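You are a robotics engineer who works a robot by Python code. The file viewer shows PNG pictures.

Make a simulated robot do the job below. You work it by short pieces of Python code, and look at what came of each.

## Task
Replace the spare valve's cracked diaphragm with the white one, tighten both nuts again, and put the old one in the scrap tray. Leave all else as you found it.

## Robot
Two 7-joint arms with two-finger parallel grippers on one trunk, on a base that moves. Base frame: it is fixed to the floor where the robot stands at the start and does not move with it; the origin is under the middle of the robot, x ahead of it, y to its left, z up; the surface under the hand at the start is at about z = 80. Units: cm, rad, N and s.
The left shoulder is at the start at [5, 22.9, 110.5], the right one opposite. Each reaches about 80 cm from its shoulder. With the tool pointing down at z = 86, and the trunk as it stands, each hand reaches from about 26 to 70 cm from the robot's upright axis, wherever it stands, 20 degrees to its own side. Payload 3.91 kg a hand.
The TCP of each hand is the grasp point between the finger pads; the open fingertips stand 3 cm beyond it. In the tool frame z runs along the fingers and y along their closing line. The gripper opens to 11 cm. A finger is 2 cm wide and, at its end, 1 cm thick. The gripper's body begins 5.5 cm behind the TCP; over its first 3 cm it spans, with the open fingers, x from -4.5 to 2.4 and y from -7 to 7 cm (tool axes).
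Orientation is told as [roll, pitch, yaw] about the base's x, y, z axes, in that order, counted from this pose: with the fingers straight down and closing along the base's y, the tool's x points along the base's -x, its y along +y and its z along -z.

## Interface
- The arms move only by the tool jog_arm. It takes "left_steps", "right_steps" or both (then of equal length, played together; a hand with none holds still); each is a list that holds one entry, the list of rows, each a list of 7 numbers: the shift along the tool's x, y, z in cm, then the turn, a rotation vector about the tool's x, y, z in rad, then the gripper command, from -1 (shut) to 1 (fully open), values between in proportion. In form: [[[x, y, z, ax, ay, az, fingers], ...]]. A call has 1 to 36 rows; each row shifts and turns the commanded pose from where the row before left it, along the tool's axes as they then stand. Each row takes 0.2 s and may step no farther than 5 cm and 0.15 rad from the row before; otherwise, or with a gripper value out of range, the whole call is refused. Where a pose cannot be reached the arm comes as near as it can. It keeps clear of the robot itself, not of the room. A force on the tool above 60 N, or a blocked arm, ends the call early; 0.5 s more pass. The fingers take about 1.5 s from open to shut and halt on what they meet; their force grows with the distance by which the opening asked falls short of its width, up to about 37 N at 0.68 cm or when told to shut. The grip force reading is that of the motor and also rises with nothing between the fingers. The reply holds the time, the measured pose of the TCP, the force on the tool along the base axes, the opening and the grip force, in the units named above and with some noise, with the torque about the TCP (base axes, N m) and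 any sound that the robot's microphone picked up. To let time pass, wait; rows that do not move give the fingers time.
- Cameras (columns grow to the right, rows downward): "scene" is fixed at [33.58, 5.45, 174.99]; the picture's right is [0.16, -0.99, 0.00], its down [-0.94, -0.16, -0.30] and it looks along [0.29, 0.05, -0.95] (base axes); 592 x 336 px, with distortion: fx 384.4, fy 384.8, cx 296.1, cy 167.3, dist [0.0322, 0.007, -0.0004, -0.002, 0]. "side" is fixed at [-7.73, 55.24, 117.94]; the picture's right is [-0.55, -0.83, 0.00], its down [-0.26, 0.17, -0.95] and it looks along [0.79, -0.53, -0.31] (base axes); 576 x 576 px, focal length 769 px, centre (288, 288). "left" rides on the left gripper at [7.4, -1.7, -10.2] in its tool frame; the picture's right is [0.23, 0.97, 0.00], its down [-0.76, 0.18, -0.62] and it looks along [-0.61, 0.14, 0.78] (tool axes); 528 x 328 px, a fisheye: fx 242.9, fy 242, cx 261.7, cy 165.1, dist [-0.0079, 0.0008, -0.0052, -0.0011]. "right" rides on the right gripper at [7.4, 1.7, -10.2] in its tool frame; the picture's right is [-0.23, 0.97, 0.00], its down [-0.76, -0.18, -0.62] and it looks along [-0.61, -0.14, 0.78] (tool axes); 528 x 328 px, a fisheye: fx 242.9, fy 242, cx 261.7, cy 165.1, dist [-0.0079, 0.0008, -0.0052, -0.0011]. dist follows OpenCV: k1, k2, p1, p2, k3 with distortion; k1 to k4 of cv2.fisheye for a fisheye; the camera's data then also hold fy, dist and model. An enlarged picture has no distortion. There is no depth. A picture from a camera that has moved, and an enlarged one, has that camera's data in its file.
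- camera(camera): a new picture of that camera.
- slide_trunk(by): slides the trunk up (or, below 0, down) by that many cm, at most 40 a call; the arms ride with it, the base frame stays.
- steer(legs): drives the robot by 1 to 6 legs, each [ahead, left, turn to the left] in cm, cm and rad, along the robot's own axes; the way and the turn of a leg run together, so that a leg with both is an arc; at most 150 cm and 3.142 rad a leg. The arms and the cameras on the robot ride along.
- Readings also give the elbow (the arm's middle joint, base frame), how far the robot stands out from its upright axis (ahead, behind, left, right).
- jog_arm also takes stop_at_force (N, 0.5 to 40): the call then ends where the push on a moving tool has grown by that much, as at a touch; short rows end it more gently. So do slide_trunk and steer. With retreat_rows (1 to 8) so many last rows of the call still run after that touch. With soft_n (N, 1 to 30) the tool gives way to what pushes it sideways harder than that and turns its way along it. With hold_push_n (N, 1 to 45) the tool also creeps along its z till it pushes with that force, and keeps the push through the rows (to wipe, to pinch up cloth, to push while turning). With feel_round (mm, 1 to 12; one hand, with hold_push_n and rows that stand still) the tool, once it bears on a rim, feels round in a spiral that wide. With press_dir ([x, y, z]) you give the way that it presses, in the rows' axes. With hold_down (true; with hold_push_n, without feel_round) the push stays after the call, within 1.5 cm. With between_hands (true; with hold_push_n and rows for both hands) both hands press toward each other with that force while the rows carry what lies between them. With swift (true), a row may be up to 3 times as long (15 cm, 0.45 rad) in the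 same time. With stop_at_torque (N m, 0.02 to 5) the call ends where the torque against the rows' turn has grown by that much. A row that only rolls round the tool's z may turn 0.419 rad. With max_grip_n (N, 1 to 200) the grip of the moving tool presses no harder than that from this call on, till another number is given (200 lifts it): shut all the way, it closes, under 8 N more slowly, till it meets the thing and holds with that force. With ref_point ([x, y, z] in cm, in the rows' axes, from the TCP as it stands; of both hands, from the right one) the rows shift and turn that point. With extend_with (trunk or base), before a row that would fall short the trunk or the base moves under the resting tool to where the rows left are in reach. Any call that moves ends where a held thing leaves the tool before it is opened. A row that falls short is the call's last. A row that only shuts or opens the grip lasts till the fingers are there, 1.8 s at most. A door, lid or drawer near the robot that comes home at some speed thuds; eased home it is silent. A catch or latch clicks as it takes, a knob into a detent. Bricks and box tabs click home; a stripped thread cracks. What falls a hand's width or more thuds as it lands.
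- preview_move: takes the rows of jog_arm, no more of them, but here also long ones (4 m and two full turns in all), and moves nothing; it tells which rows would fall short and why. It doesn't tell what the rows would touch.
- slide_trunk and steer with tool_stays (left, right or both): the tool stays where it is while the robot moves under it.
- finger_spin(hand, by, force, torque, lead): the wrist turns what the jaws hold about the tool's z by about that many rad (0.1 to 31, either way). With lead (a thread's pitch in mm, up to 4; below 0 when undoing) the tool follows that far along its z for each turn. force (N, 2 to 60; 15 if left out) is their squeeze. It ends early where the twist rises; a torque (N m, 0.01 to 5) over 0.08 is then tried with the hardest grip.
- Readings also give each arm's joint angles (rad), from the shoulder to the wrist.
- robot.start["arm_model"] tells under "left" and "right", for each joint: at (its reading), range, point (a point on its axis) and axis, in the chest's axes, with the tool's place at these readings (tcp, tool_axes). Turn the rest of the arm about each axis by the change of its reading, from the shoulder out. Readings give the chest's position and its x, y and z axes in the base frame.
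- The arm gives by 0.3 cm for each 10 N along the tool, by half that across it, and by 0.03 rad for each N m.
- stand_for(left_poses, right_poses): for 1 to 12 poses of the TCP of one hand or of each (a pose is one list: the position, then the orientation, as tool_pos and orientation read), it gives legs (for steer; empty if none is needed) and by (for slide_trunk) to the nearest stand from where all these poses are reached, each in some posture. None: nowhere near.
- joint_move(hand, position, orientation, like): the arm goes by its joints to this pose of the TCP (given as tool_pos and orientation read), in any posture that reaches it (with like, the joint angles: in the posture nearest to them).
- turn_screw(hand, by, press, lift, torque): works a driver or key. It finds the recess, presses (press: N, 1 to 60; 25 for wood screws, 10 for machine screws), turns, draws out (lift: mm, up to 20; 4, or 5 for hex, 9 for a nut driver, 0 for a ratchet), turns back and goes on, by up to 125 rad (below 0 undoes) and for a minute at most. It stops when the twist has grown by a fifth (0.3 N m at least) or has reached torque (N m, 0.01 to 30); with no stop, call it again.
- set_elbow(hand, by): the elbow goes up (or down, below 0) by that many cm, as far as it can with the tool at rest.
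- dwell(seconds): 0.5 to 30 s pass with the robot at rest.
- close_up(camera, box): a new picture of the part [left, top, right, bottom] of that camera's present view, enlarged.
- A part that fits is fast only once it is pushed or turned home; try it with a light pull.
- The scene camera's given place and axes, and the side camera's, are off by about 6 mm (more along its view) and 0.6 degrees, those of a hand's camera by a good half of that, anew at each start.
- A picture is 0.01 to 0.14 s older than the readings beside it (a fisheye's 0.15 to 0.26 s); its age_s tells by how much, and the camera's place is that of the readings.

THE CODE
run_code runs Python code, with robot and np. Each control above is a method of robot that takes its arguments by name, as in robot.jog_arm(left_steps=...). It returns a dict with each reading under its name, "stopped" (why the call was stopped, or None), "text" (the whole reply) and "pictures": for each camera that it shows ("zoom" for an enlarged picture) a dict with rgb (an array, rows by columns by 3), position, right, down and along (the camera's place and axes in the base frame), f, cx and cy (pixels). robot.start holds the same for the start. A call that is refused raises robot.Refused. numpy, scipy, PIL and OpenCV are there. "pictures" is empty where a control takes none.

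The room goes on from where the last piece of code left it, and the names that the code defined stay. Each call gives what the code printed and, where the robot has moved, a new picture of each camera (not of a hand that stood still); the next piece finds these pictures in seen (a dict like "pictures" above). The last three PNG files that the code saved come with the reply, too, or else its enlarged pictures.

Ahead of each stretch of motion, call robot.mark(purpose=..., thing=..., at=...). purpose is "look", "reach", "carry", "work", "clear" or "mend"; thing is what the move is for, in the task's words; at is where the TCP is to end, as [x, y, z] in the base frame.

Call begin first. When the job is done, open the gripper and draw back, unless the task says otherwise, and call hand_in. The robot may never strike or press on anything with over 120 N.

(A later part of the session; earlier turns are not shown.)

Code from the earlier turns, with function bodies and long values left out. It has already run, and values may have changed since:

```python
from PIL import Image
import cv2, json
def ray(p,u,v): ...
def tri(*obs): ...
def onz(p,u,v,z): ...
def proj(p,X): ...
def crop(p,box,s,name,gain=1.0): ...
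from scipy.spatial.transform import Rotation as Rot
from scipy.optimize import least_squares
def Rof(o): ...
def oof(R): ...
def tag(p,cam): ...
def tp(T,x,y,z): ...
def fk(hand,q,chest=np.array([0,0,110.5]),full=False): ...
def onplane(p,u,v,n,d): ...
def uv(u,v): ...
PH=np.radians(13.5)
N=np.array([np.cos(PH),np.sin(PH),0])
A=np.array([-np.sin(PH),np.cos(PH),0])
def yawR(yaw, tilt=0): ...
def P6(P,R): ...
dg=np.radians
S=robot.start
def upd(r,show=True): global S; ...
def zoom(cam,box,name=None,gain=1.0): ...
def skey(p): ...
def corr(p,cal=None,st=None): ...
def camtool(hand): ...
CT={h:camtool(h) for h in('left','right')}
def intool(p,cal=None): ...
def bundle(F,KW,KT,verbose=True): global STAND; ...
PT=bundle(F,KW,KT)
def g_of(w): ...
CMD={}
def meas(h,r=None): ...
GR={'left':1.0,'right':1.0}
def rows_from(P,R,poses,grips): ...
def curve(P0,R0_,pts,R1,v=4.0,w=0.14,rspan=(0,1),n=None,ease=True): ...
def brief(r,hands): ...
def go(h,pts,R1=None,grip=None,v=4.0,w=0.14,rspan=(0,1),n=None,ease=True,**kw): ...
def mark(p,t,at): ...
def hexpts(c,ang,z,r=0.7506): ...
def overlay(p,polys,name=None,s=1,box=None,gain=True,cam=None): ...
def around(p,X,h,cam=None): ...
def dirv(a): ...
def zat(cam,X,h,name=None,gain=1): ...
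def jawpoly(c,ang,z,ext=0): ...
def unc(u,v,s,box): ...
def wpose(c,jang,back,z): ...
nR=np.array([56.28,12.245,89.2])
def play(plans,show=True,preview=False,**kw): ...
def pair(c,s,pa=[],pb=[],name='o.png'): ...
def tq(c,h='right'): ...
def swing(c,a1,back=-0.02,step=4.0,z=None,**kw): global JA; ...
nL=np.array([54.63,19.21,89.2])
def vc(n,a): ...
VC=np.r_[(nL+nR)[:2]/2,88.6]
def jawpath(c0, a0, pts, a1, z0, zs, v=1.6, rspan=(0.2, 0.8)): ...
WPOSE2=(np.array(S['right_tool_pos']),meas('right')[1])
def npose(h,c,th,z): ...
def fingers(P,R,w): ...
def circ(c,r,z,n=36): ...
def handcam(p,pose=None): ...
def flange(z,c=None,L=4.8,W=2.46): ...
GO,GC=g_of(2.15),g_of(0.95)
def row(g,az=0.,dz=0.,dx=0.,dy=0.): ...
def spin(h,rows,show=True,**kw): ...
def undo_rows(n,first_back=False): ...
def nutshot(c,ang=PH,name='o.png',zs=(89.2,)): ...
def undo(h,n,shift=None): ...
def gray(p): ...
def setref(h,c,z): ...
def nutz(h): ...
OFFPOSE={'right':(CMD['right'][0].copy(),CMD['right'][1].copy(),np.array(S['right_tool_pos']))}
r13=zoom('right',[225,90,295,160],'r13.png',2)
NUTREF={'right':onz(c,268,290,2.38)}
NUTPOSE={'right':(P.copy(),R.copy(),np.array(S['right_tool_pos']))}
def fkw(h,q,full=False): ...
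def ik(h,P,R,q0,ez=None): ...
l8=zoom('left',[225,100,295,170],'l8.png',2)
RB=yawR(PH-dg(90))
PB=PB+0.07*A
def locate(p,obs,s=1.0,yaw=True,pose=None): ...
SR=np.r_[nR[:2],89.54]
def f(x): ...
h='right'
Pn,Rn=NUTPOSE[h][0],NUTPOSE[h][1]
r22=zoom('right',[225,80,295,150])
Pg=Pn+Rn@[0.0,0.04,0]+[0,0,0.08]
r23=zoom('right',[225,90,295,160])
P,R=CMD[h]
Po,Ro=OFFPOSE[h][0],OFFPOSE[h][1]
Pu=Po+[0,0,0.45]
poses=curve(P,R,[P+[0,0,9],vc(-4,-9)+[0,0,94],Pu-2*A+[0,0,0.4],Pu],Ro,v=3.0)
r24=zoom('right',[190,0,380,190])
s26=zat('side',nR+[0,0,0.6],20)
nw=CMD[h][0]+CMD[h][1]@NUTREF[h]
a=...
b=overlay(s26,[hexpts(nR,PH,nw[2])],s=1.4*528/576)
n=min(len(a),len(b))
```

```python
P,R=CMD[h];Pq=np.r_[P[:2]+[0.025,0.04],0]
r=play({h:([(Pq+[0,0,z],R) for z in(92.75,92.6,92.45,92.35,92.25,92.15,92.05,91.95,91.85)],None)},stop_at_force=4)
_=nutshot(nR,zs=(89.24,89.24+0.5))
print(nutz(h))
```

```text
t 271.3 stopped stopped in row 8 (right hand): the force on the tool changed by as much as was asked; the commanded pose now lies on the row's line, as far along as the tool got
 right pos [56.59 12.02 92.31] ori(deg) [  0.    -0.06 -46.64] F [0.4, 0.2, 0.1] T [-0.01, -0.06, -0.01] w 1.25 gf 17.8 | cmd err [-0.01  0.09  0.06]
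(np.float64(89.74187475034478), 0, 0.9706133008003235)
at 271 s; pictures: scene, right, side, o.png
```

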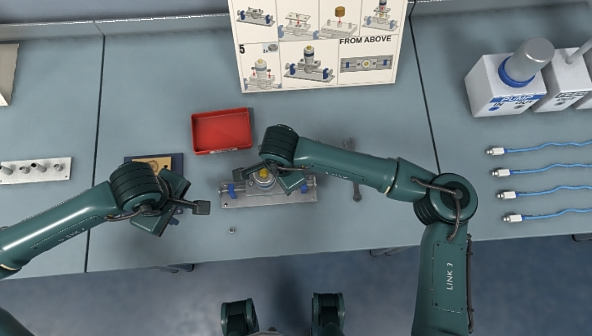

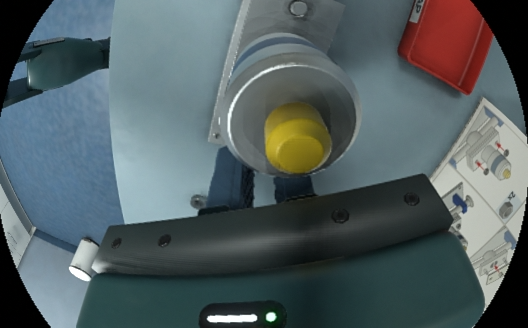

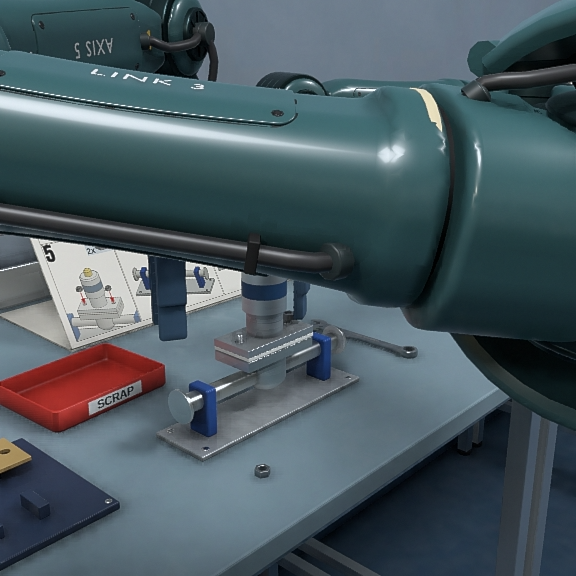

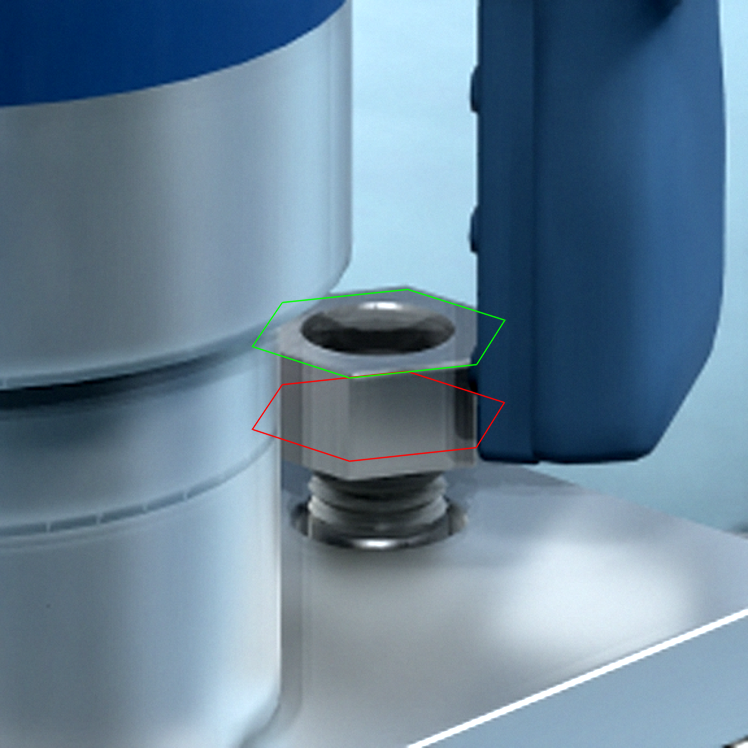

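```python
OFF=0.46
def do_rows(n,closed=False,push=0.):
    # starts at +30 deg; ends open at +30 deg
    rows=[]
    for i in range(n):
        if i or not closed: rows+=[row(GC)]
        if push: rows+=[row(GC,dz=push)]
        rows+=[row(GC,dg(20))]*3+[row(GC)]+[row(GO)]+[row(GO,-dg(20))]*3+[row(GO,dz=0.0208-push)]
    return rows
mark('work','screw the right nut down',CMD[h][0]-[0,0,0.5])
r=spin(h,[row(GC,dz=0.1)]+[row(GC,dg(15))]*4+[row(GC)]*3)
r=spin(h,[row(GO)]+[row(GO,-dg(20))]*3+[row(GO,dz=0.0208-0.1),row(GO)])
print(nutz(h));DONE={'right':1,'left':0}
_=nutshot(nR,zs=(89.24,89.24+0.5))
```

```text
t 273.0 stopped None
 right pos [56.19 11.98 92.36] ori(deg) [   0.34   -0.23 -106.57] F [1.7, -2.2, 3.2] T [-0.03, -0.04, -0.02] w 1.25 gf 18.3 | cmd err [0.03 0.16 0.2 ]
['left_mean force: [-0.05, 0.06, 0.2]', 'right_mean force: [1.62, -1.77, 2.73]']
t 274.7 stopped None
 right pos [56.57 11.98 92.24] ori(deg) [ -0.06   0.17 -46.75] F [-0.2, -0.2, 0.2] T [-0.07, 0.02, 0.0] w 2.13 gf 0.1 | cmd err [-0.03  0.05  0.01]
(np.float64(89.71839999999999), 0, 0.973284125328064)
at 275 s; pictures: scene, right, side, o.png
```

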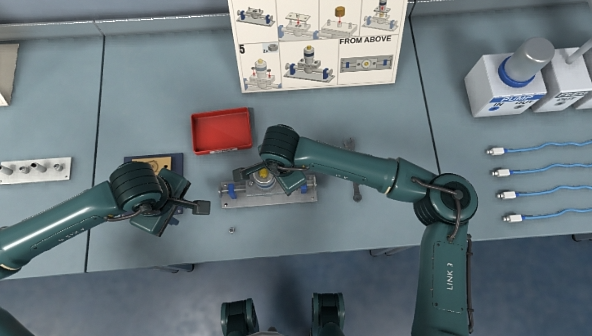

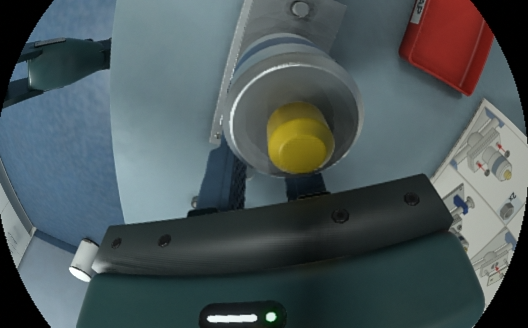

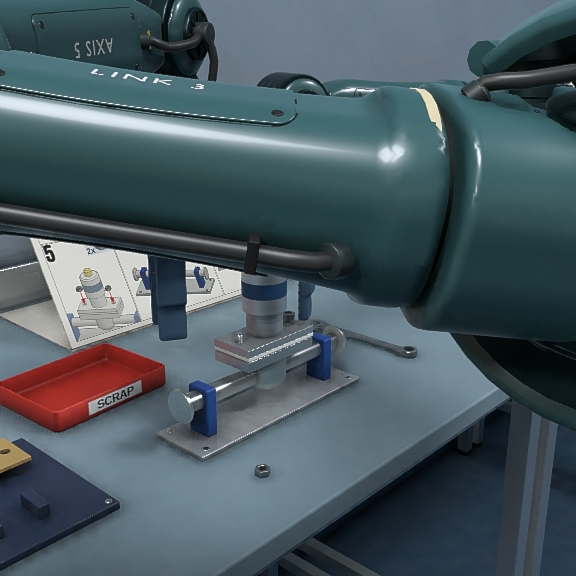

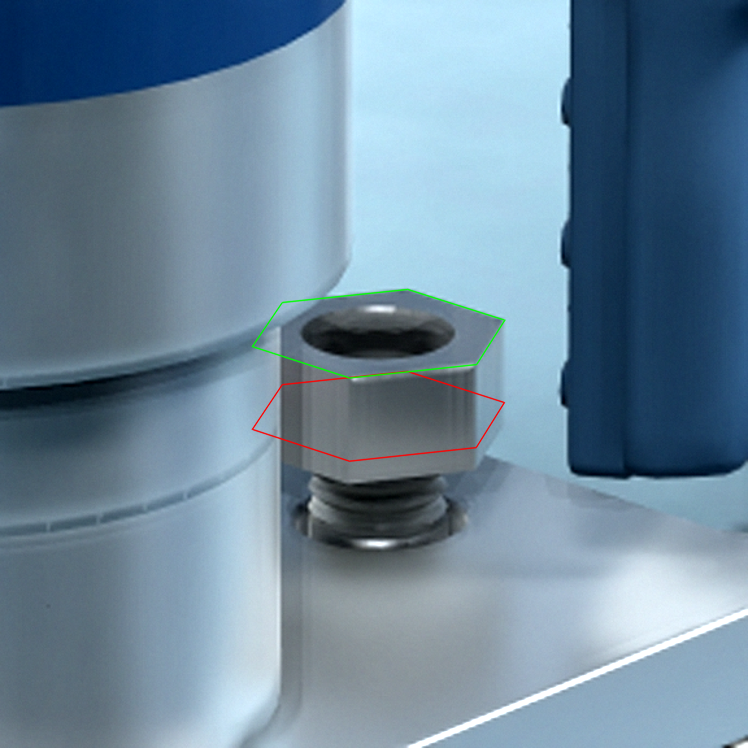

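```python
def do_rows(n,dz=0.0208):
    rows=[]
    for i in range(n): rows+=[row(GC)]+[row(GC,dg(20))]*3+[row(GC)]+[row(GO)]+[row(GO,-dg(20))]*3+[row(GO,dz=dz)]
    return rows
def rundown(h,upto,z0):
    while DONE[h]<upto:
        n=min(3,upto-DONE[h])
        r=spin(h,do_rows(n,0.0208 if DONE[h]<16 else 0.0),show=False);DONE[h]+=n
        z,dx,sc=nutz(h);print(DONE[h],'z %.3f expected %.3f'%(z,z0-0.0208*DONE[h]),dx,round(sc,2),r[h+'_force'],r[h+'_tool_pos'],r['stopped'])
        if r['stopped'] or np.linalg.norm(r[h+'_force'])>5 or (sc>0.8 and abs(z-(z0-0.0208*DONE[h]))>0.05): break
rundown(h,22,89.742)
_=nutshot(nR,zs=(89.24,89.742-0.0208*DONE[h]))
```

```text
4 z 89.664 expected 89.659 -1 0.85 [-0.6, -0.3, -0.5] [56.56, 12.01, 92.2] None
7 z 89.695 expected 89.596 -10 0.59 [-0.6, -0.1, -0.5] [56.42, 11.94, 92.01] None
10 z 88.568 expected 89.534 8 0.69 [0.6, -1.0, 0.2] [56.38, 11.93, 91.99] None
13 z 88.552 expected 89.472 8 0.71 [-0.1, -0.7, 0.5] [56.66, 12.03, 91.95] None
16 z 88.506 expected 89.409 9 0.65 [-0.5, 1.5, -0.1] [56.54, 12.04, 91.98] None
19 z 88.459 expected 89.347 10 0.63 [-0.2, 0.6, -0.5] [56.47, 11.92, 91.95] None
22 z 88.427 expected 89.284 10 0.63 [-0.7, 0.0, 0.6] [56.51, 12.0, 91.87] None
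at 333 s; pictures: scene, side, o.png
```

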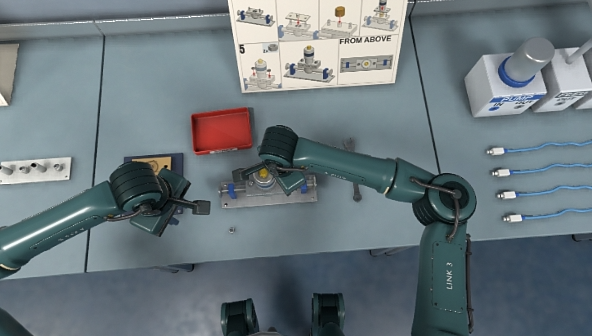

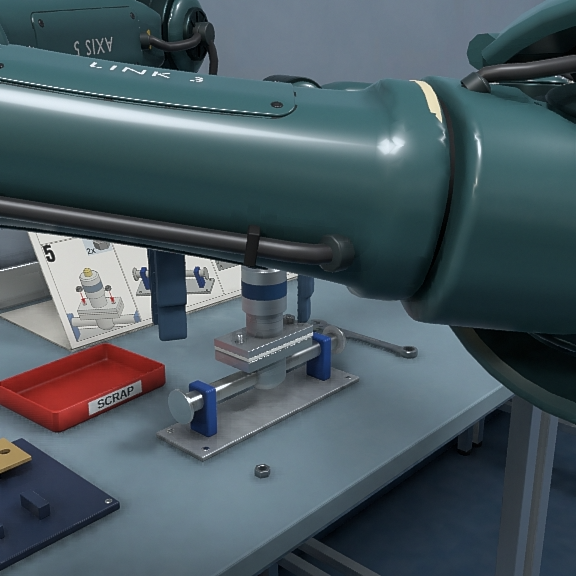

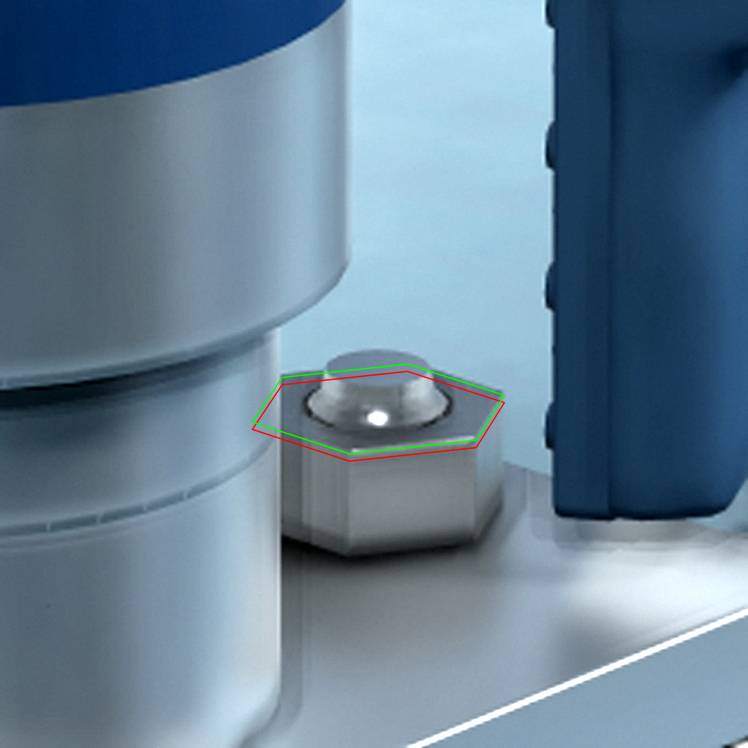

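```python
def spin(h,rows,show=True,**kw):
    r=upd(robot.jog_arm(**{h+'_steps':[rows]},ref_point=[OFF,0,0],**kw),False)
    P,R=CMD[h];C=P+R@[OFF,0,0]
    for q in rows: C=C+R@np.array(q[:3]);R=R@Rot.from_rotvec(q[3:6]).as_matrix()
    if r['stopped']: R=yawR(r[h+'_orientation'][2])
    CMD[h]=(C-R@[OFF,0,0],R);GR[h]=rows[-1][6]
    if show: brief(r,[h])
    ex=[l for l in r['text'].split('\n') if any(k in l for k in('sound','click','crack','thud','heard'))]
    if ex: print(ex)
    return r
def theta(h): return (np.degrees(oof(CMD[h][1])[2]-PH-dg(-90 if h=='right' else 90))+180)%360-180
r=spin(h,do_rows(1,0.));DONE[h]+=1
r=spin(h,[row(GC)],show=False)
r=spin(h,[row(GC,dg(10))]*6+[row(GC)]*2,stop_at_torque=0.15);print(theta(h))
r25=zoom('right',[240,100,296,156],'o.png',2)
```

```text
t 335.2 stopped None
 right pos [56.51 11.95 91.83] ori(deg) [  0.     0.   -46.47] F [0.3, -0.3, 0.1] T [0.02, -0.02, 0.01] w 2.13 gf 0.1 | cmd err [-0.09  0.02 -0.09]
t 338.2 stopped None
 right pos [56.13 11.82 91.96] ori(deg) [   0.17    0.06 -106.86] F [1.8, 1.2, -0.3] T [0.03, -0.05, 0.05] w 1.24 gf 14.9 | cmd err [-0.03 -0.    0.04]
-30.000000000000142
at 338 s; pictures: scene, right, side, o.png
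```

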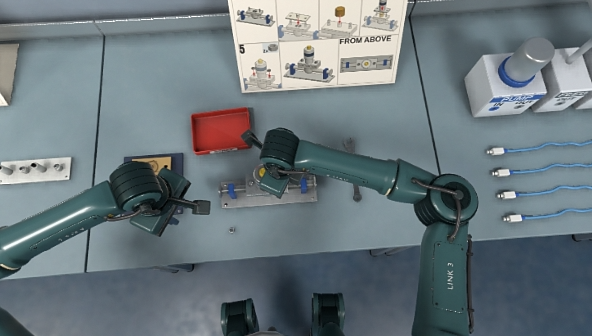

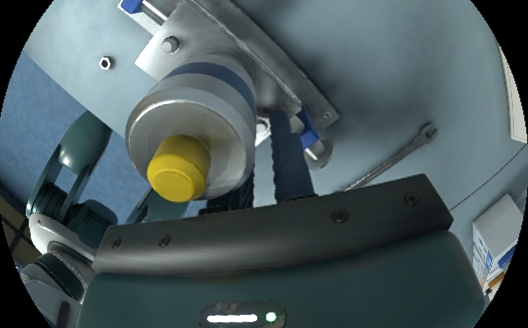

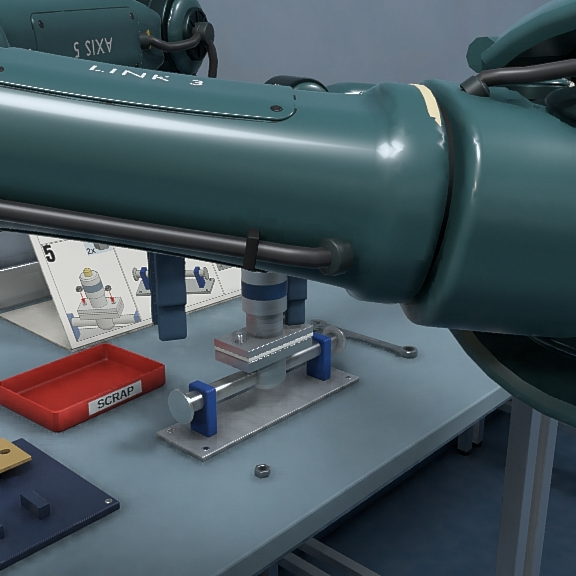

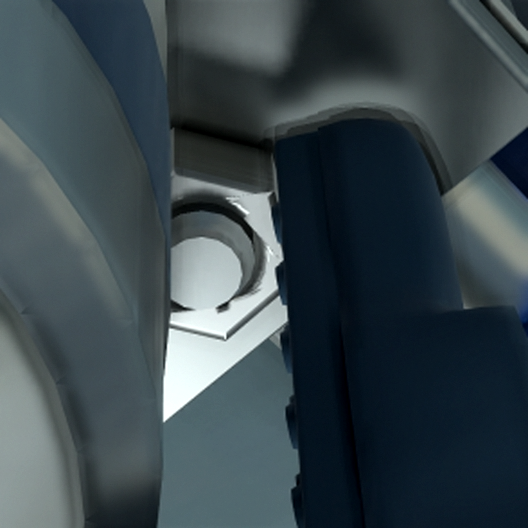

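```python
DONE[h]+=1
r=spin(h,[row(GO)]+[row(GO,-dg(20))]*3+[row(GO),row(GC)],show=False)
a=nutshot(nR,zs=(89.24,),name=None)
r=spin(h,[row(GC,dg(5))]*12+[row(GC)]*2,stop_at_torque=0.15);print(theta(h))
b=nutshot(nR,zs=(89.24,),name=None)
Image.fromarray(np.hstack([a[200:650,150:650],b[200:650,150:650]])).save('o.png')
```

```text
t 342.5 stopped stopped in row 3 (right hand): the torque grew by the amount asked; the commanded pose is now the measured one
 right pos [56.42 11.99 91.99] ori(deg) [  0.34  -0.23 -57.93] F [1.3, 0.9, 0.6] T [0.02, 0.0, 0.06] w 1.24 gf 18.0 | cmd err [-0.11  0.12  0.07]
18.57396691227379
at 342 s; pictures: scene, right, side, o.png
```

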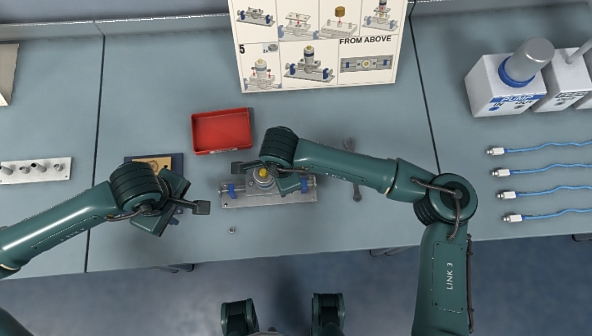

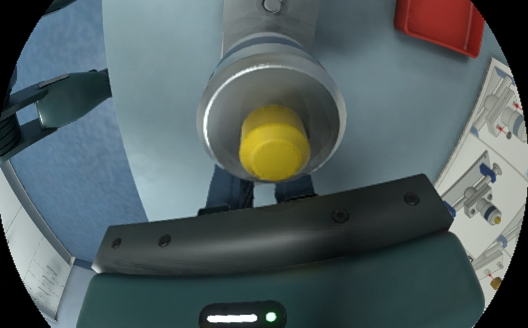

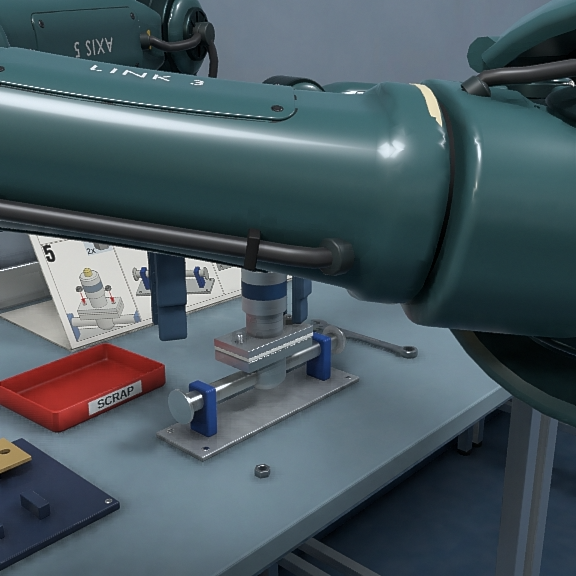

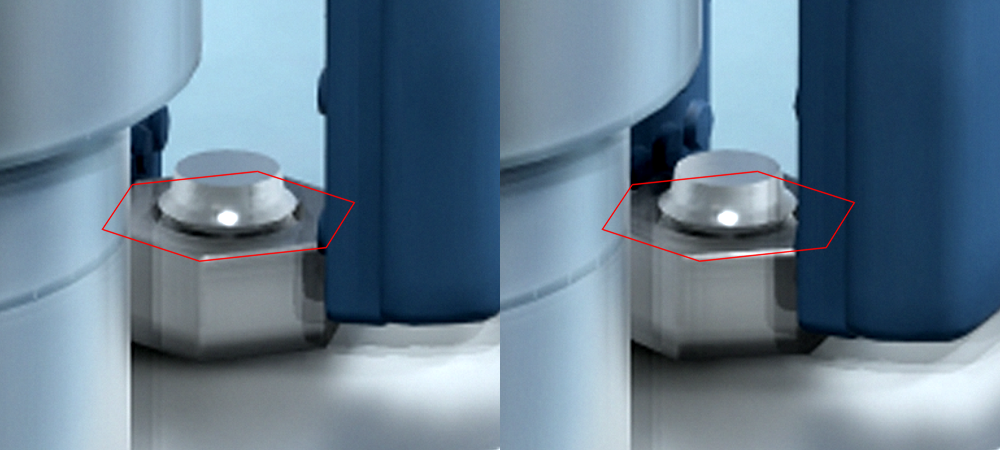

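```python
for k in range(3):
    r=spin(h,[row(GC,dg(3))]+[row(GC)]*2);print(theta(h))
    if r[h+'_torque'][2]>0.2: break
b=nutshot(nR,zs=(89.24,),name=None)
Image.fromarray(b[200:650,150:650]).save('o.png')
```

```text
t 343.1 stopped None
 right pos [56.41 11.97 91.99] ori(deg) [  0.34  -0.17 -60.73] F [-0.4, 0.7, 0.5] T [-0.02, 0.0, 0.15] w 1.28 gf 18.9 | cmd err [-0.1   0.11  0.07]
15.573966912273761
t 343.8 stopped None
 right pos [56.38 11.97 91.99] ori(deg) [  0.4   -0.34 -64.06] F [3.3, 0.3, -0.4] T [-0.01, -0.07, 0.13] w 1.3 gf 19.7 | cmd err [-0.11  0.12  0.07]
12.573966912273761
t 344.5 stopped None
 right pos [56.48 11.94 91.87] ori(deg) [  0.46  -0.34 -66.98] F [0.1, 0.6, 1.1] T [0.0, 0.01, 0.15] w 1.31 gf 20.3 | cmd err [ 0.01  0.1  -0.05]
9.573966912273761
at 345 s; pictures: scene, right, side, o.png
```

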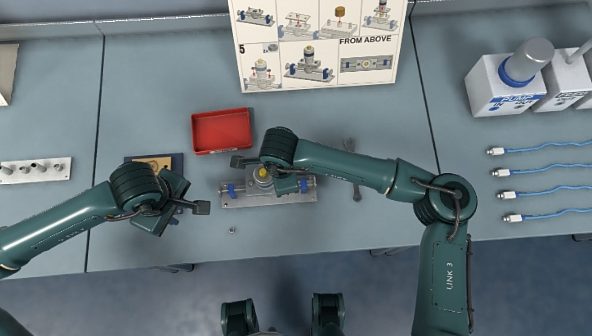

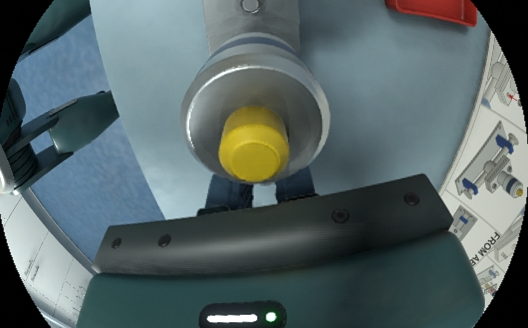

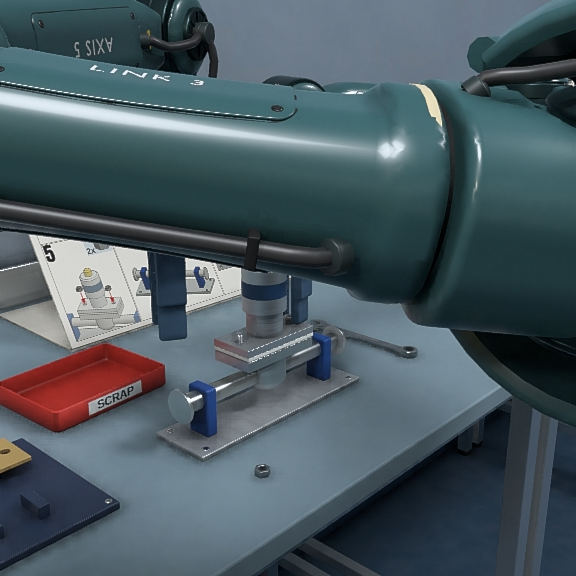

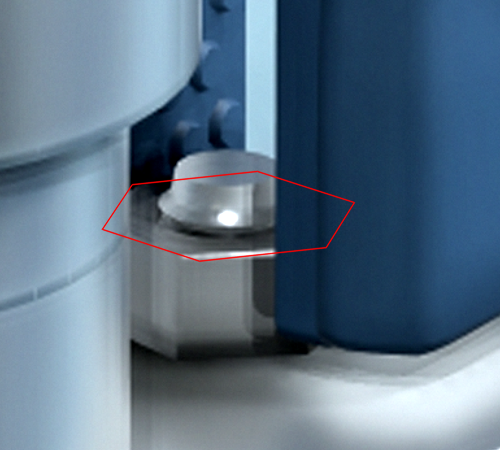

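```python
P,R=CMD['right']
mark('clear','right nut',P+[0,0,1.5])
play({'right':([(P,R)],g_of(2.3))},show=False)
Pwr,Rwr=WPOSE2[0].copy(),yawR(dg(13.7))
pr=curve(P,R,[P+[0,0,1.6]-0.5*A,vc(0,-9)+[0,0,96],Pwr+[0,0,12],Pwr+[0,0,2.0]],Rwr,v=3.0,rspan=(0.12,0.85))
Pn,Rn=NUTPOSE['left'][2].copy(),NUTPOSE['left'][1];Pn[2]=83.1
CMD['left']=(np.array(S['left_tool_pos'])*0.5+0.5*CMD['left'][0],CMD['left'][1])
pl=curve(*CMD['left'],[Pn+[0,0,11],Pn+[0,0,1.6]],Rn,v=2.2)
for (Pq,Rq),(Pl,Rl) in zip(pr,pl+[pl[-1]]*9):
    d=Pq-VC;dl=Pl-VC;cq=Pq+Rq@[7.4,1.7,-7.3]-VC
    print(round(d@N,1),round(d@A,1),round(Pq[2],1),' cam',round(cq@N,1),round(cq@A,1),round(cq[2]+88.6,1),' left',round(dl@N,1),round(dl@A,1),round(Pl[2],1),'cam gap %.1f'%np.linalg.norm(Pq+Rq@CT['right']['position']-Pl-Rl@CT['left']['position']))
mark('reach','left nut (right hand to the wrench)',Pn)
r=play({'right':(pr+[pr[-1]]*2,g_of(2.8)),'left':(pl,None)})
l22=zoom('left',[225,75,295,145])
nw=Pn+Rn@NUTREF['left']
overlay(l22,[hexpts(nw,PH+dg(150),nw[2])],'o.png',s=1.3,cam=handcam(l22))
```

```text
0.1 -4.7 93.2  cam 0.5 2.8 100.5  left -7.2 17.1 98.4 cam gap 13.2
0.0 -6.7 94.8  cam 0.0 0.9 102.1  left -7.6 15.5 97.2 cam gap 12.6
0.0 -8.6 95.4  cam -1.0 -1.0 102.7  left -7.9 14.1 95.9 cam gap 12.0
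0.0 -10.5 95.6  cam -2.0 -3.2 102.9  left -8.2 12.8 94.3 cam gap 12.2
0.1 -12.4 95.6  cam -3.0 -5.4 102.9  left -8.4 11.8 92.6 cam gap 12.9
0.1 -14.3 95.6  cam -3.9 -7.8 102.9  left -8.6 11.0 90.8 cam gap 14.3
0.2 -16.2 95.4  cam -4.7 -10.4 102.7  left -8.7 10.4 88.9 cam gap 16.2
0.2 -18.1 94.8  cam -5.4 -12.9 102.1  left -8.8 10.1 86.9 cam gap 18.5
0.2 -19.6 93.7  cam -6.0 -15.3 101.0  left -8.8 10.0 85.4 cam gap 20.4
0.2 -20.7 92.1  cam -6.5 -17.3 99.4  left -8.8 9.9 84.7 cam gap 21.8
0.3 -21.4 90.4  cam -6.9 -19.0 97.7  left -8.8 9.9 84.7 cam gap 22.8
0.3 -21.9 88.2  cam -7.1 -20.2 95.5  left -8.8 9.9 84.7 cam gap 23.5
0.3 -22.1 86.0  cam -7.1 -20.4 93.3  left -8.8 9.9 84.7 cam gap 23.5
0.3 -22.1 85.0  cam -7.1 -20.4 92.2  left -8.8 9.9 84.7 cam gap 23.4
t 348.4 stopped None
 right pos [60.67 -5.7  84.87] ori(deg) [-0.06 -0.4  13.52] F [0.3, -0.4, -0.1] T [0.01, 0.03, 0.0] w 2.84 gf 0.2 | cmd err [-0.21  0.   -0.08]
 left pos [44.63 23.1  84.69] ori(deg) [-0.11  0.   73.74] F [1.0, 0.5, 0.4] T [0.01, -0.02, 0.01] w 2.63 gf 0.1 | cmd err [ 0.07 -0.24 -0.01]
at 348 s; pictures: scene, right, left, side, o.png
```

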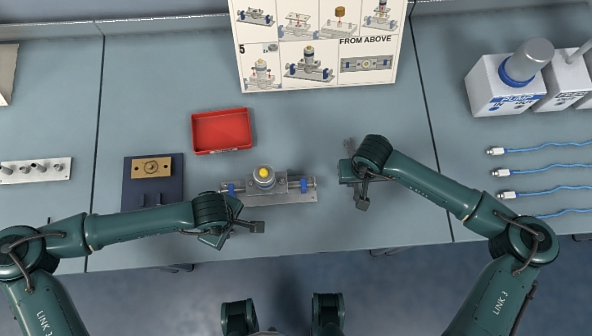

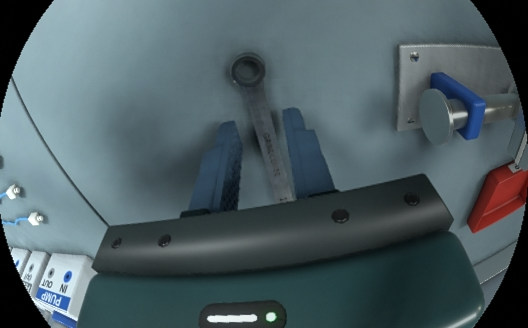

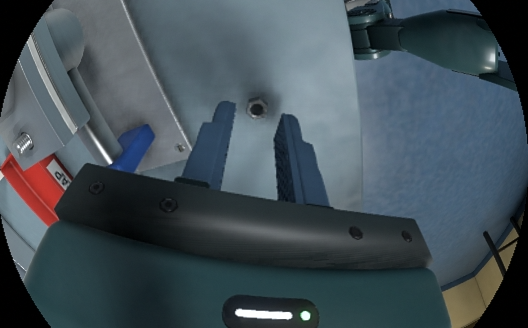

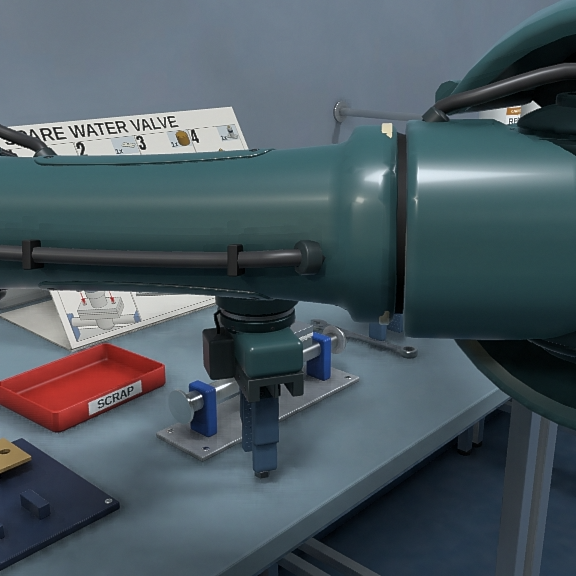

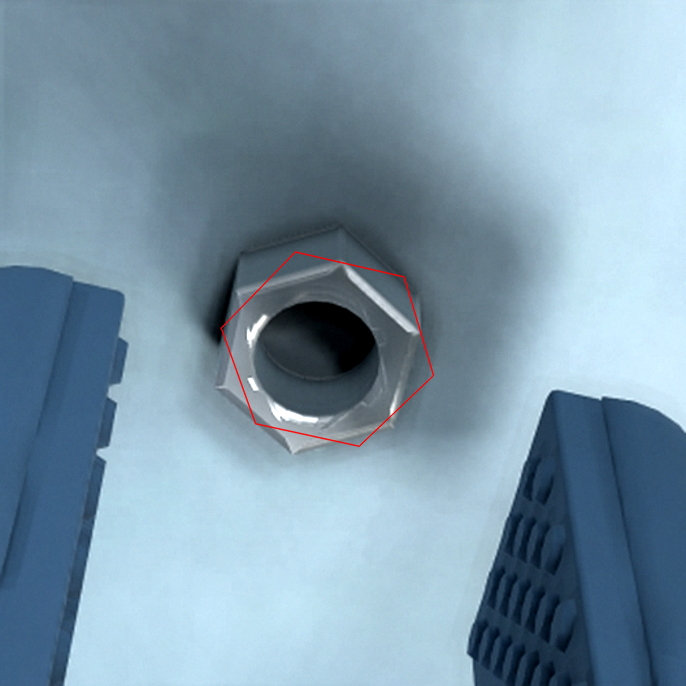

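```python
h='left'
Pg=Pn+Rn@[-0.1,-0.055,0]+[0,0,0.03]
r=go(h,[Pg],v=0.6,ease=False,stop_at_force=3)
P,R=CMD[h]
r=play({h:([(P,R)]*3,GC)})
l23=zoom('left',[225,100,295,170])
sh=cv2.phaseCorrelate(gray(l8)[30:260,175:335],gray(l23)[30:260,175:335]);print('shift in hand',sh)
NUTL=onz(intool(l23),248+sh[0][0],160+sh[0][1],2.38);print(NUTL)
Image.fromarray(np.hstack([overlay(l23,[]),overlay(l8,[])])).save('o.png')
```

```text
t 349.5 stopped None
 left pos [44.67 23.3  83.27] ori(deg) [-0.11  0.   73.74] F [1.1, 0.2, 0.3] T [-0.01, -0.01, -0.02] w 2.63 gf 0.0 | cmd err [ 0.03 -0.12  0.14]
t 350.5 stopped None
 left pos [44.66 23.3  83.26] ori(deg) [-0.11  0.   73.74] F [-0.6, -0.3, 0.2] T [-0.04, 0.01, 0.0] w 1.23 gf 13.7 | cmd err [ 0.02 -0.12  0.13]
shift in hand ((4.25518452008852, 0.27464227003922304), 0.08479955613613128)
[0.51 0.02 2.38]
at 351 s; pictures: scene, left, side, o.png
```

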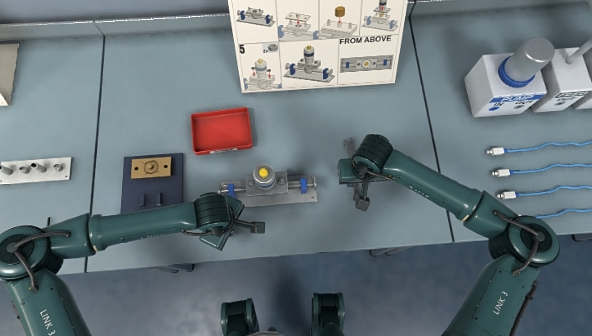

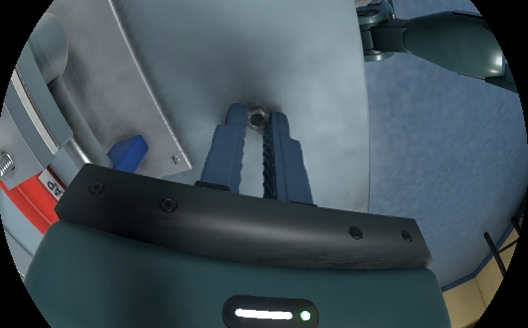

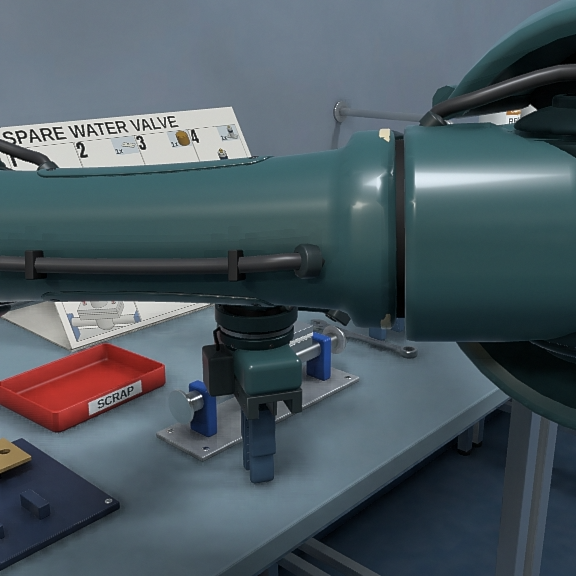

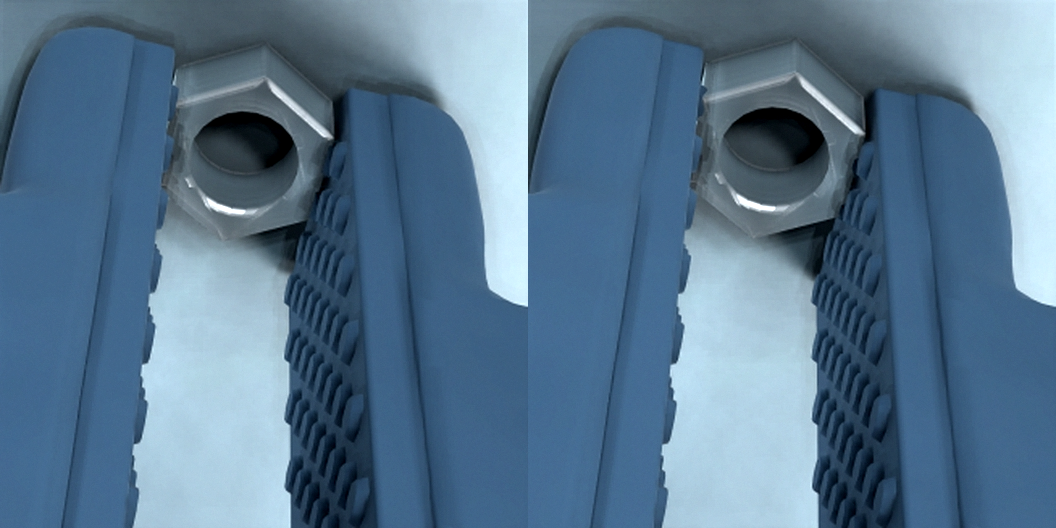

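```python
NUTL=onz(intool(l23),246,164,2.38);print(NUTL)
P,R=CMD[h];Po,Ro=OFFPOSE[h][0],OFFPOSE[h][1]
Pu=Po+Ro@[0.03,0,0]+[0,0,0.45]
poses=curve(P,R,[P+[0,0,10],vc(-4,9)+[0,0,94.5],Pu+2*A+[0,0,0.4],Pu],Ro,v=3.0,rspan=(0.3,0.9))
for Pq,Rq in poses:
    d=Pq-VC;cq=Pq+Rq@[7.4,-1.7,-7.3]-VC;print(round(d@N,1),round(d@A,1),round(Pq[2],1),' cam',round(cq@N,1),round(cq@A,1),round(cq[2]+88.6,1))
mark('carry','left nut onto its stud',Po-[0,0,0.2])
r=play({h:(poses+[poses[-1]]*2,None)})
l24=zoom('left',[200,0,400,200]);s27=zat('side',nL+[0,0,0.6],20)
nw=CMD[h][0]+CMD[h][1]@NUTL;print(nw-nL)
a=overlay(l24,[circ(VC,2.0,95.9),circ(nL,0.28,89.54),circ(nR,0.28,89.54),flange(88.6),hexpts(nw,PH,nw[2])],s=1.4,cam=handcam(l24))
b=overlay(s27,[hexpts(nL,PH,nw[2])],s=1.4*528/576)
n=min(len(a),len(b));Image.fromarray(np.hstack([a[:n],b[:n]])).save('o.png')
```

```text
[ 0.47 -0.02  2.38]
-8.7 10.0 84.6  cam -10.9 2.7 91.9
-8.6 10.0 87.5  cam -10.8 2.7 94.8
-8.3 9.9 89.8  cam -10.2 2.6 97.1
-8.0 9.8 91.4  cam -8.8 2.3 98.7
-7.4 9.7 92.8  cam -7.2 2.1 100.1
-6.3 9.5 93.8  cam -5.1 2.0 101.1
-4.8 9.0 94.1  cam -2.6 1.8 101.4
-3.4 8.4 94.2  cam -0.2 1.5 101.5
-2.1 7.5 93.9  cam 1.9 1.1 101.2
-1.0 6.4 93.6  cam 3.8 0.6 100.9
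-0.3 5.0 93.2  cam 4.8 -0.6 100.5
-0.2 4.0 93.0  cam 5.0 -1.6 100.3
t 353.5 stopped None
 left pos [54.29 19.58 93.01] ori(deg) [ -0.29   0.06 133.67] F [0.2, 0.1, -1.0] T [-0.01, 0.0, 0.05] w 1.23 gf 14.1 | cmd err [-0.04  0.02  0.05]
[0.03 0.02 1.38]
at 353 s; pictures: scene, left, side, o.png
```

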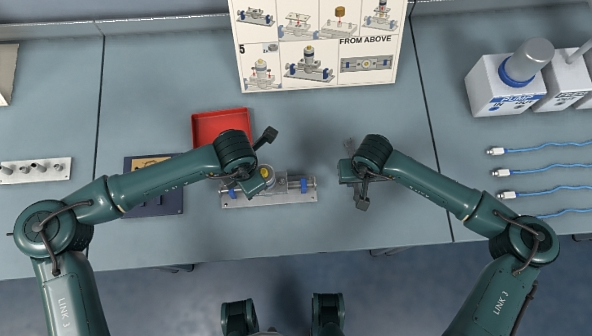

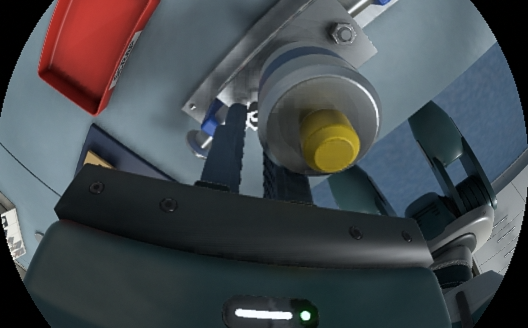

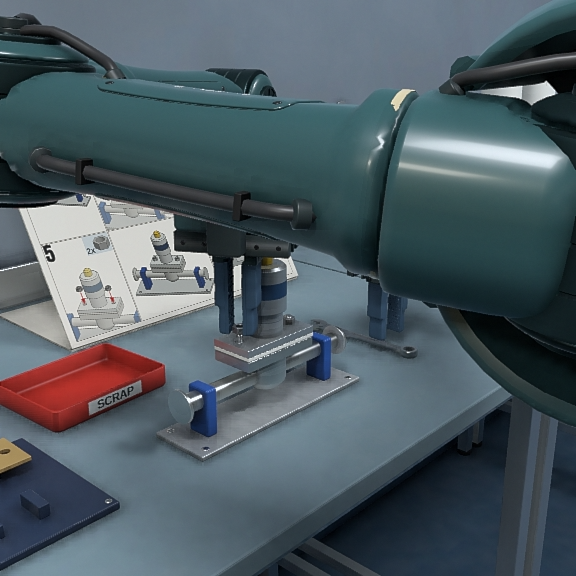

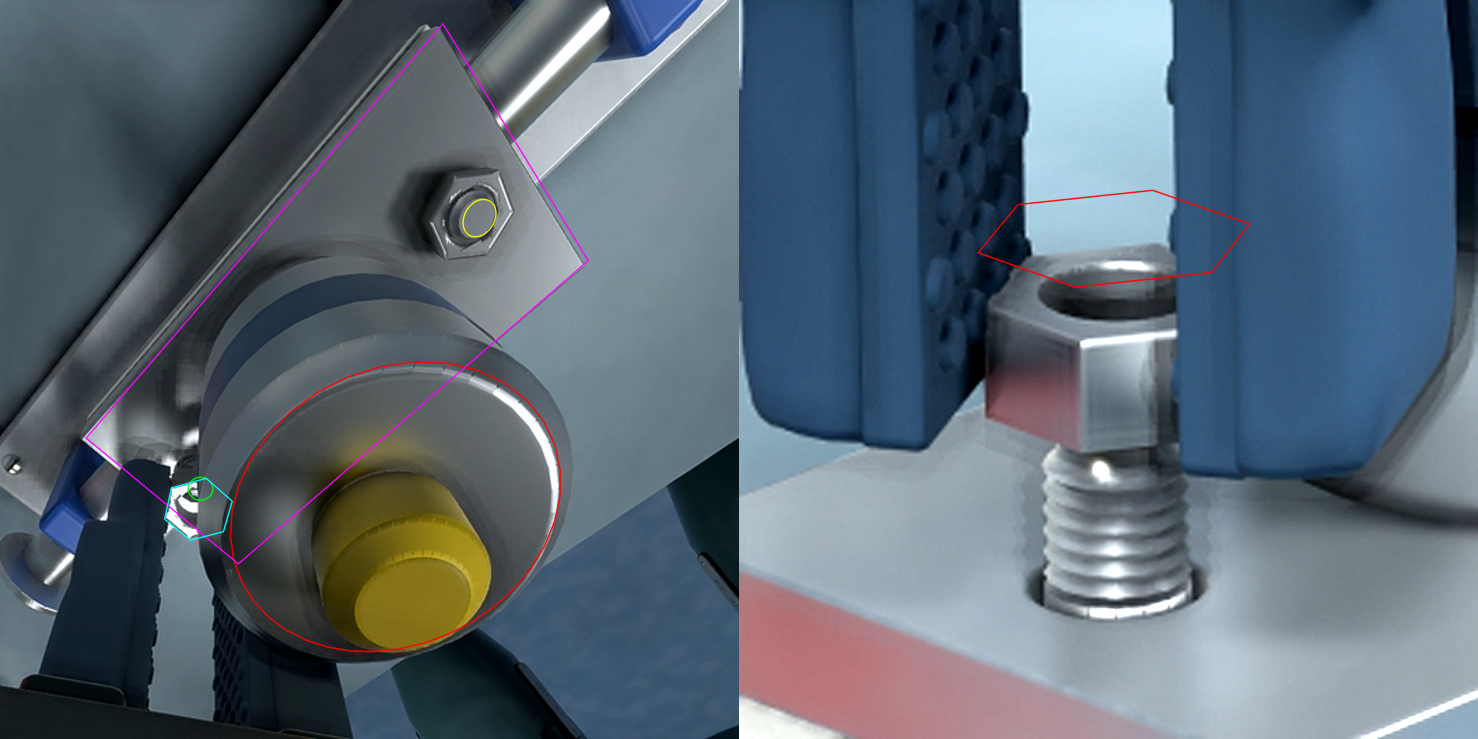

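```python
Pv,Rv=locate(l24,[(SR,477,216),(flange(88.6)[3],439,27),(flange(88.6)[2],584,263),(flange(88.6)[0],83,439),(PT['bFL'],14,464)],1.4)
k=1.4*528/576
# near corner of the nut's top face (side view) and hole centre (hand view)
cc=handcam(l23,(Pv,Rv));cs=corr(s27)
hole=unc(1114-739,292,k,(0,0))
def f(x):
    return np.r_[(proj(cc,x)-[246,164])/110,(proj(cs,x+0.7506*dirv(PH+dg(120)))-unc(1083-739,342,k,(0,0)))/140]
o=least_squares(f,nw);print(o.x,o.x-nL,o.fun,'tool',Rv.T@(o.x-Pv),'offset in tool axes',Rv.T@(o.x-nL))
l25=zoom('left',[235,95,275,135])
overlay(l25,[circ(nL,0.28,89.54),circ(o.x,0.45,o.x[2])],'o.png',s=1.3,cam=handcam(l25,(Pv,Rv)))
```

```text
offset [-0.01 -0.05 -0.01] rot [-0.07 -0.03  0.03] res [-0.85  2.54  0.11 -1.17  0.41 -0.97  0.25 -0.2   0.35 -0.49]
[54.53 19.24 90.3 ] [-0.1   0.03  1.1 ] [ 0.02 -0.   -0.02 -0.  ] tool [0.33 0.02 2.64] offset in tool axes [-0.09  0.05 -1.1 ]
at 353 s; pictures: o.png
```

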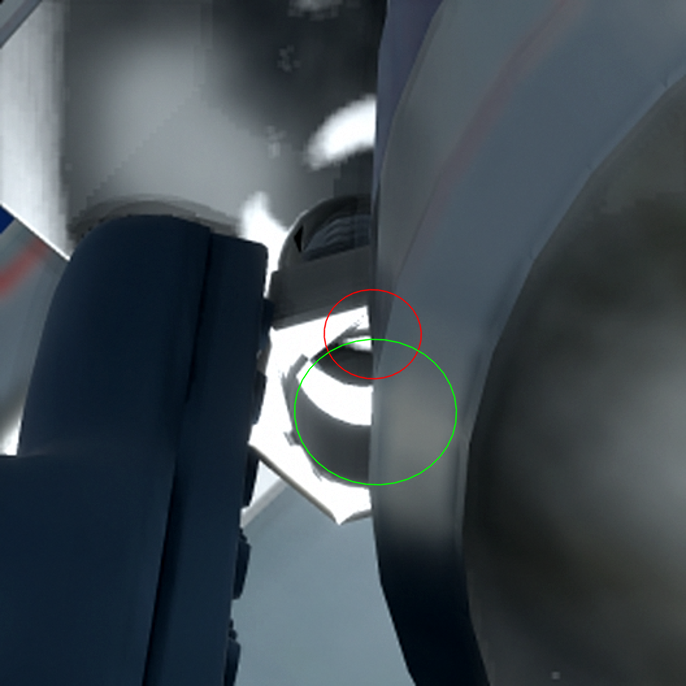

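```python
P,R=CMD[h];Pq=np.r_[P[:2]+[0.085,-0.03],0]
r=play({h:([(Pq+[0,0,z],R) for z in(92.88,92.72,92.58,92.46,92.36,92.26,92.16,92.06,91.96)],None)},stop_at_force=4)
_=nutshot(nL,zs=(89.22,89.22+0.5))
print(nutz(h))
```

```text
t 355.7 stopped stopped in row 9 (left hand): the force on the tool changed by as much as was asked; the commanded pose now lies on the row's line, as far along as the tool got
 left pos [54.41 19.51 92.33] ori(deg) [ -0.29   0.06 133.56] F [-1.2, 1.1, 1.4] T [0.03, -0.01, -0.04] w 1.23 gf 14.3 | cmd err [-0.   -0.02  0.02]
(np.float64(89.72203616256152), 3, 0.9245229959487915)
at 356 s; pictures: scene, left, side, o.png
```

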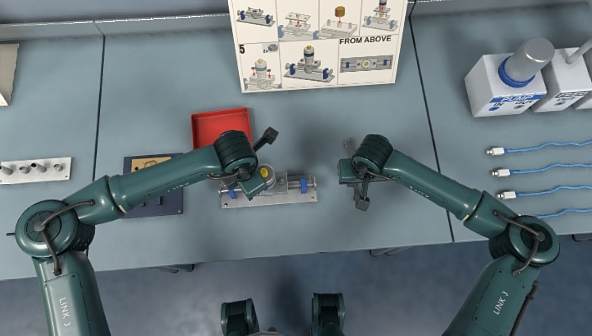

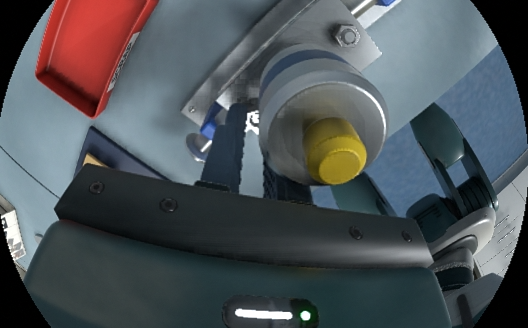

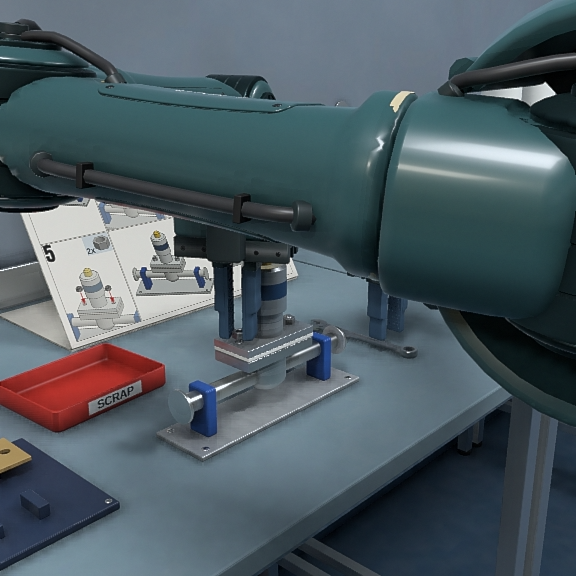

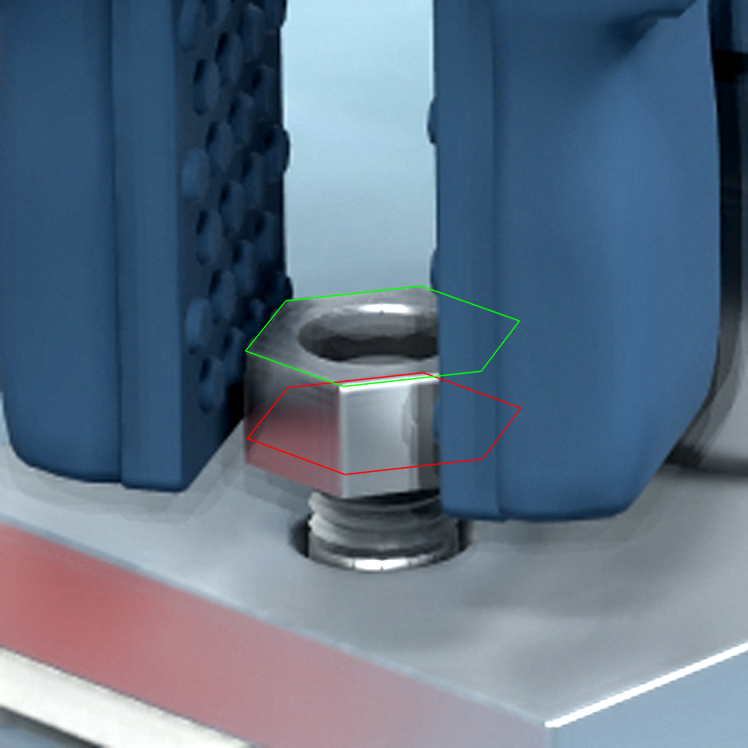

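```python
OFF=0.35
mark('work','screw the left nut down',CMD[h][0]-[0,0,0.5])
r=spin(h,[row(GC,dz=0.07)]+[row(GC,dg(15))]*4+[row(GC)]*3)
r=spin(h,[row(GO),row(GO,dx=-0.12)],show=False)
OFF=0.47
r=spin(h,[row(GO,-dg(20))]*3+[row(GO,dz=0.0208-0.03),row(GO)])
print(nutz(h));DONE[h]=1
_=nutshot(nL,zs=(89.22,89.22+0.5))
```

```text
t 357.4 stopped None
 left pos [54.86 19.57 92.43] ori(deg) [ 0.    0.11 73.63] F [-3.8, -1.5, 0.7] T [0.0, 0.05, -0.04] w 1.23 gf 14.5 | cmd err [ 0.11 -0.04  0.19]
t 359.5 stopped None
 left pos [54.39 19.59 92.19] ori(deg) [ -0.11   0.11 133.79] F [-0.7, 0.3, -0.3] T [0.0, -0.01, 0.02] w 2.19 gf 0.1 | cmd err [ 0.06 -0.02 -0.05]
(np.float64(89.69981808128075), 0, 0.8479068875312805)
at 360 s; pictures: scene, left, side, o.png
```

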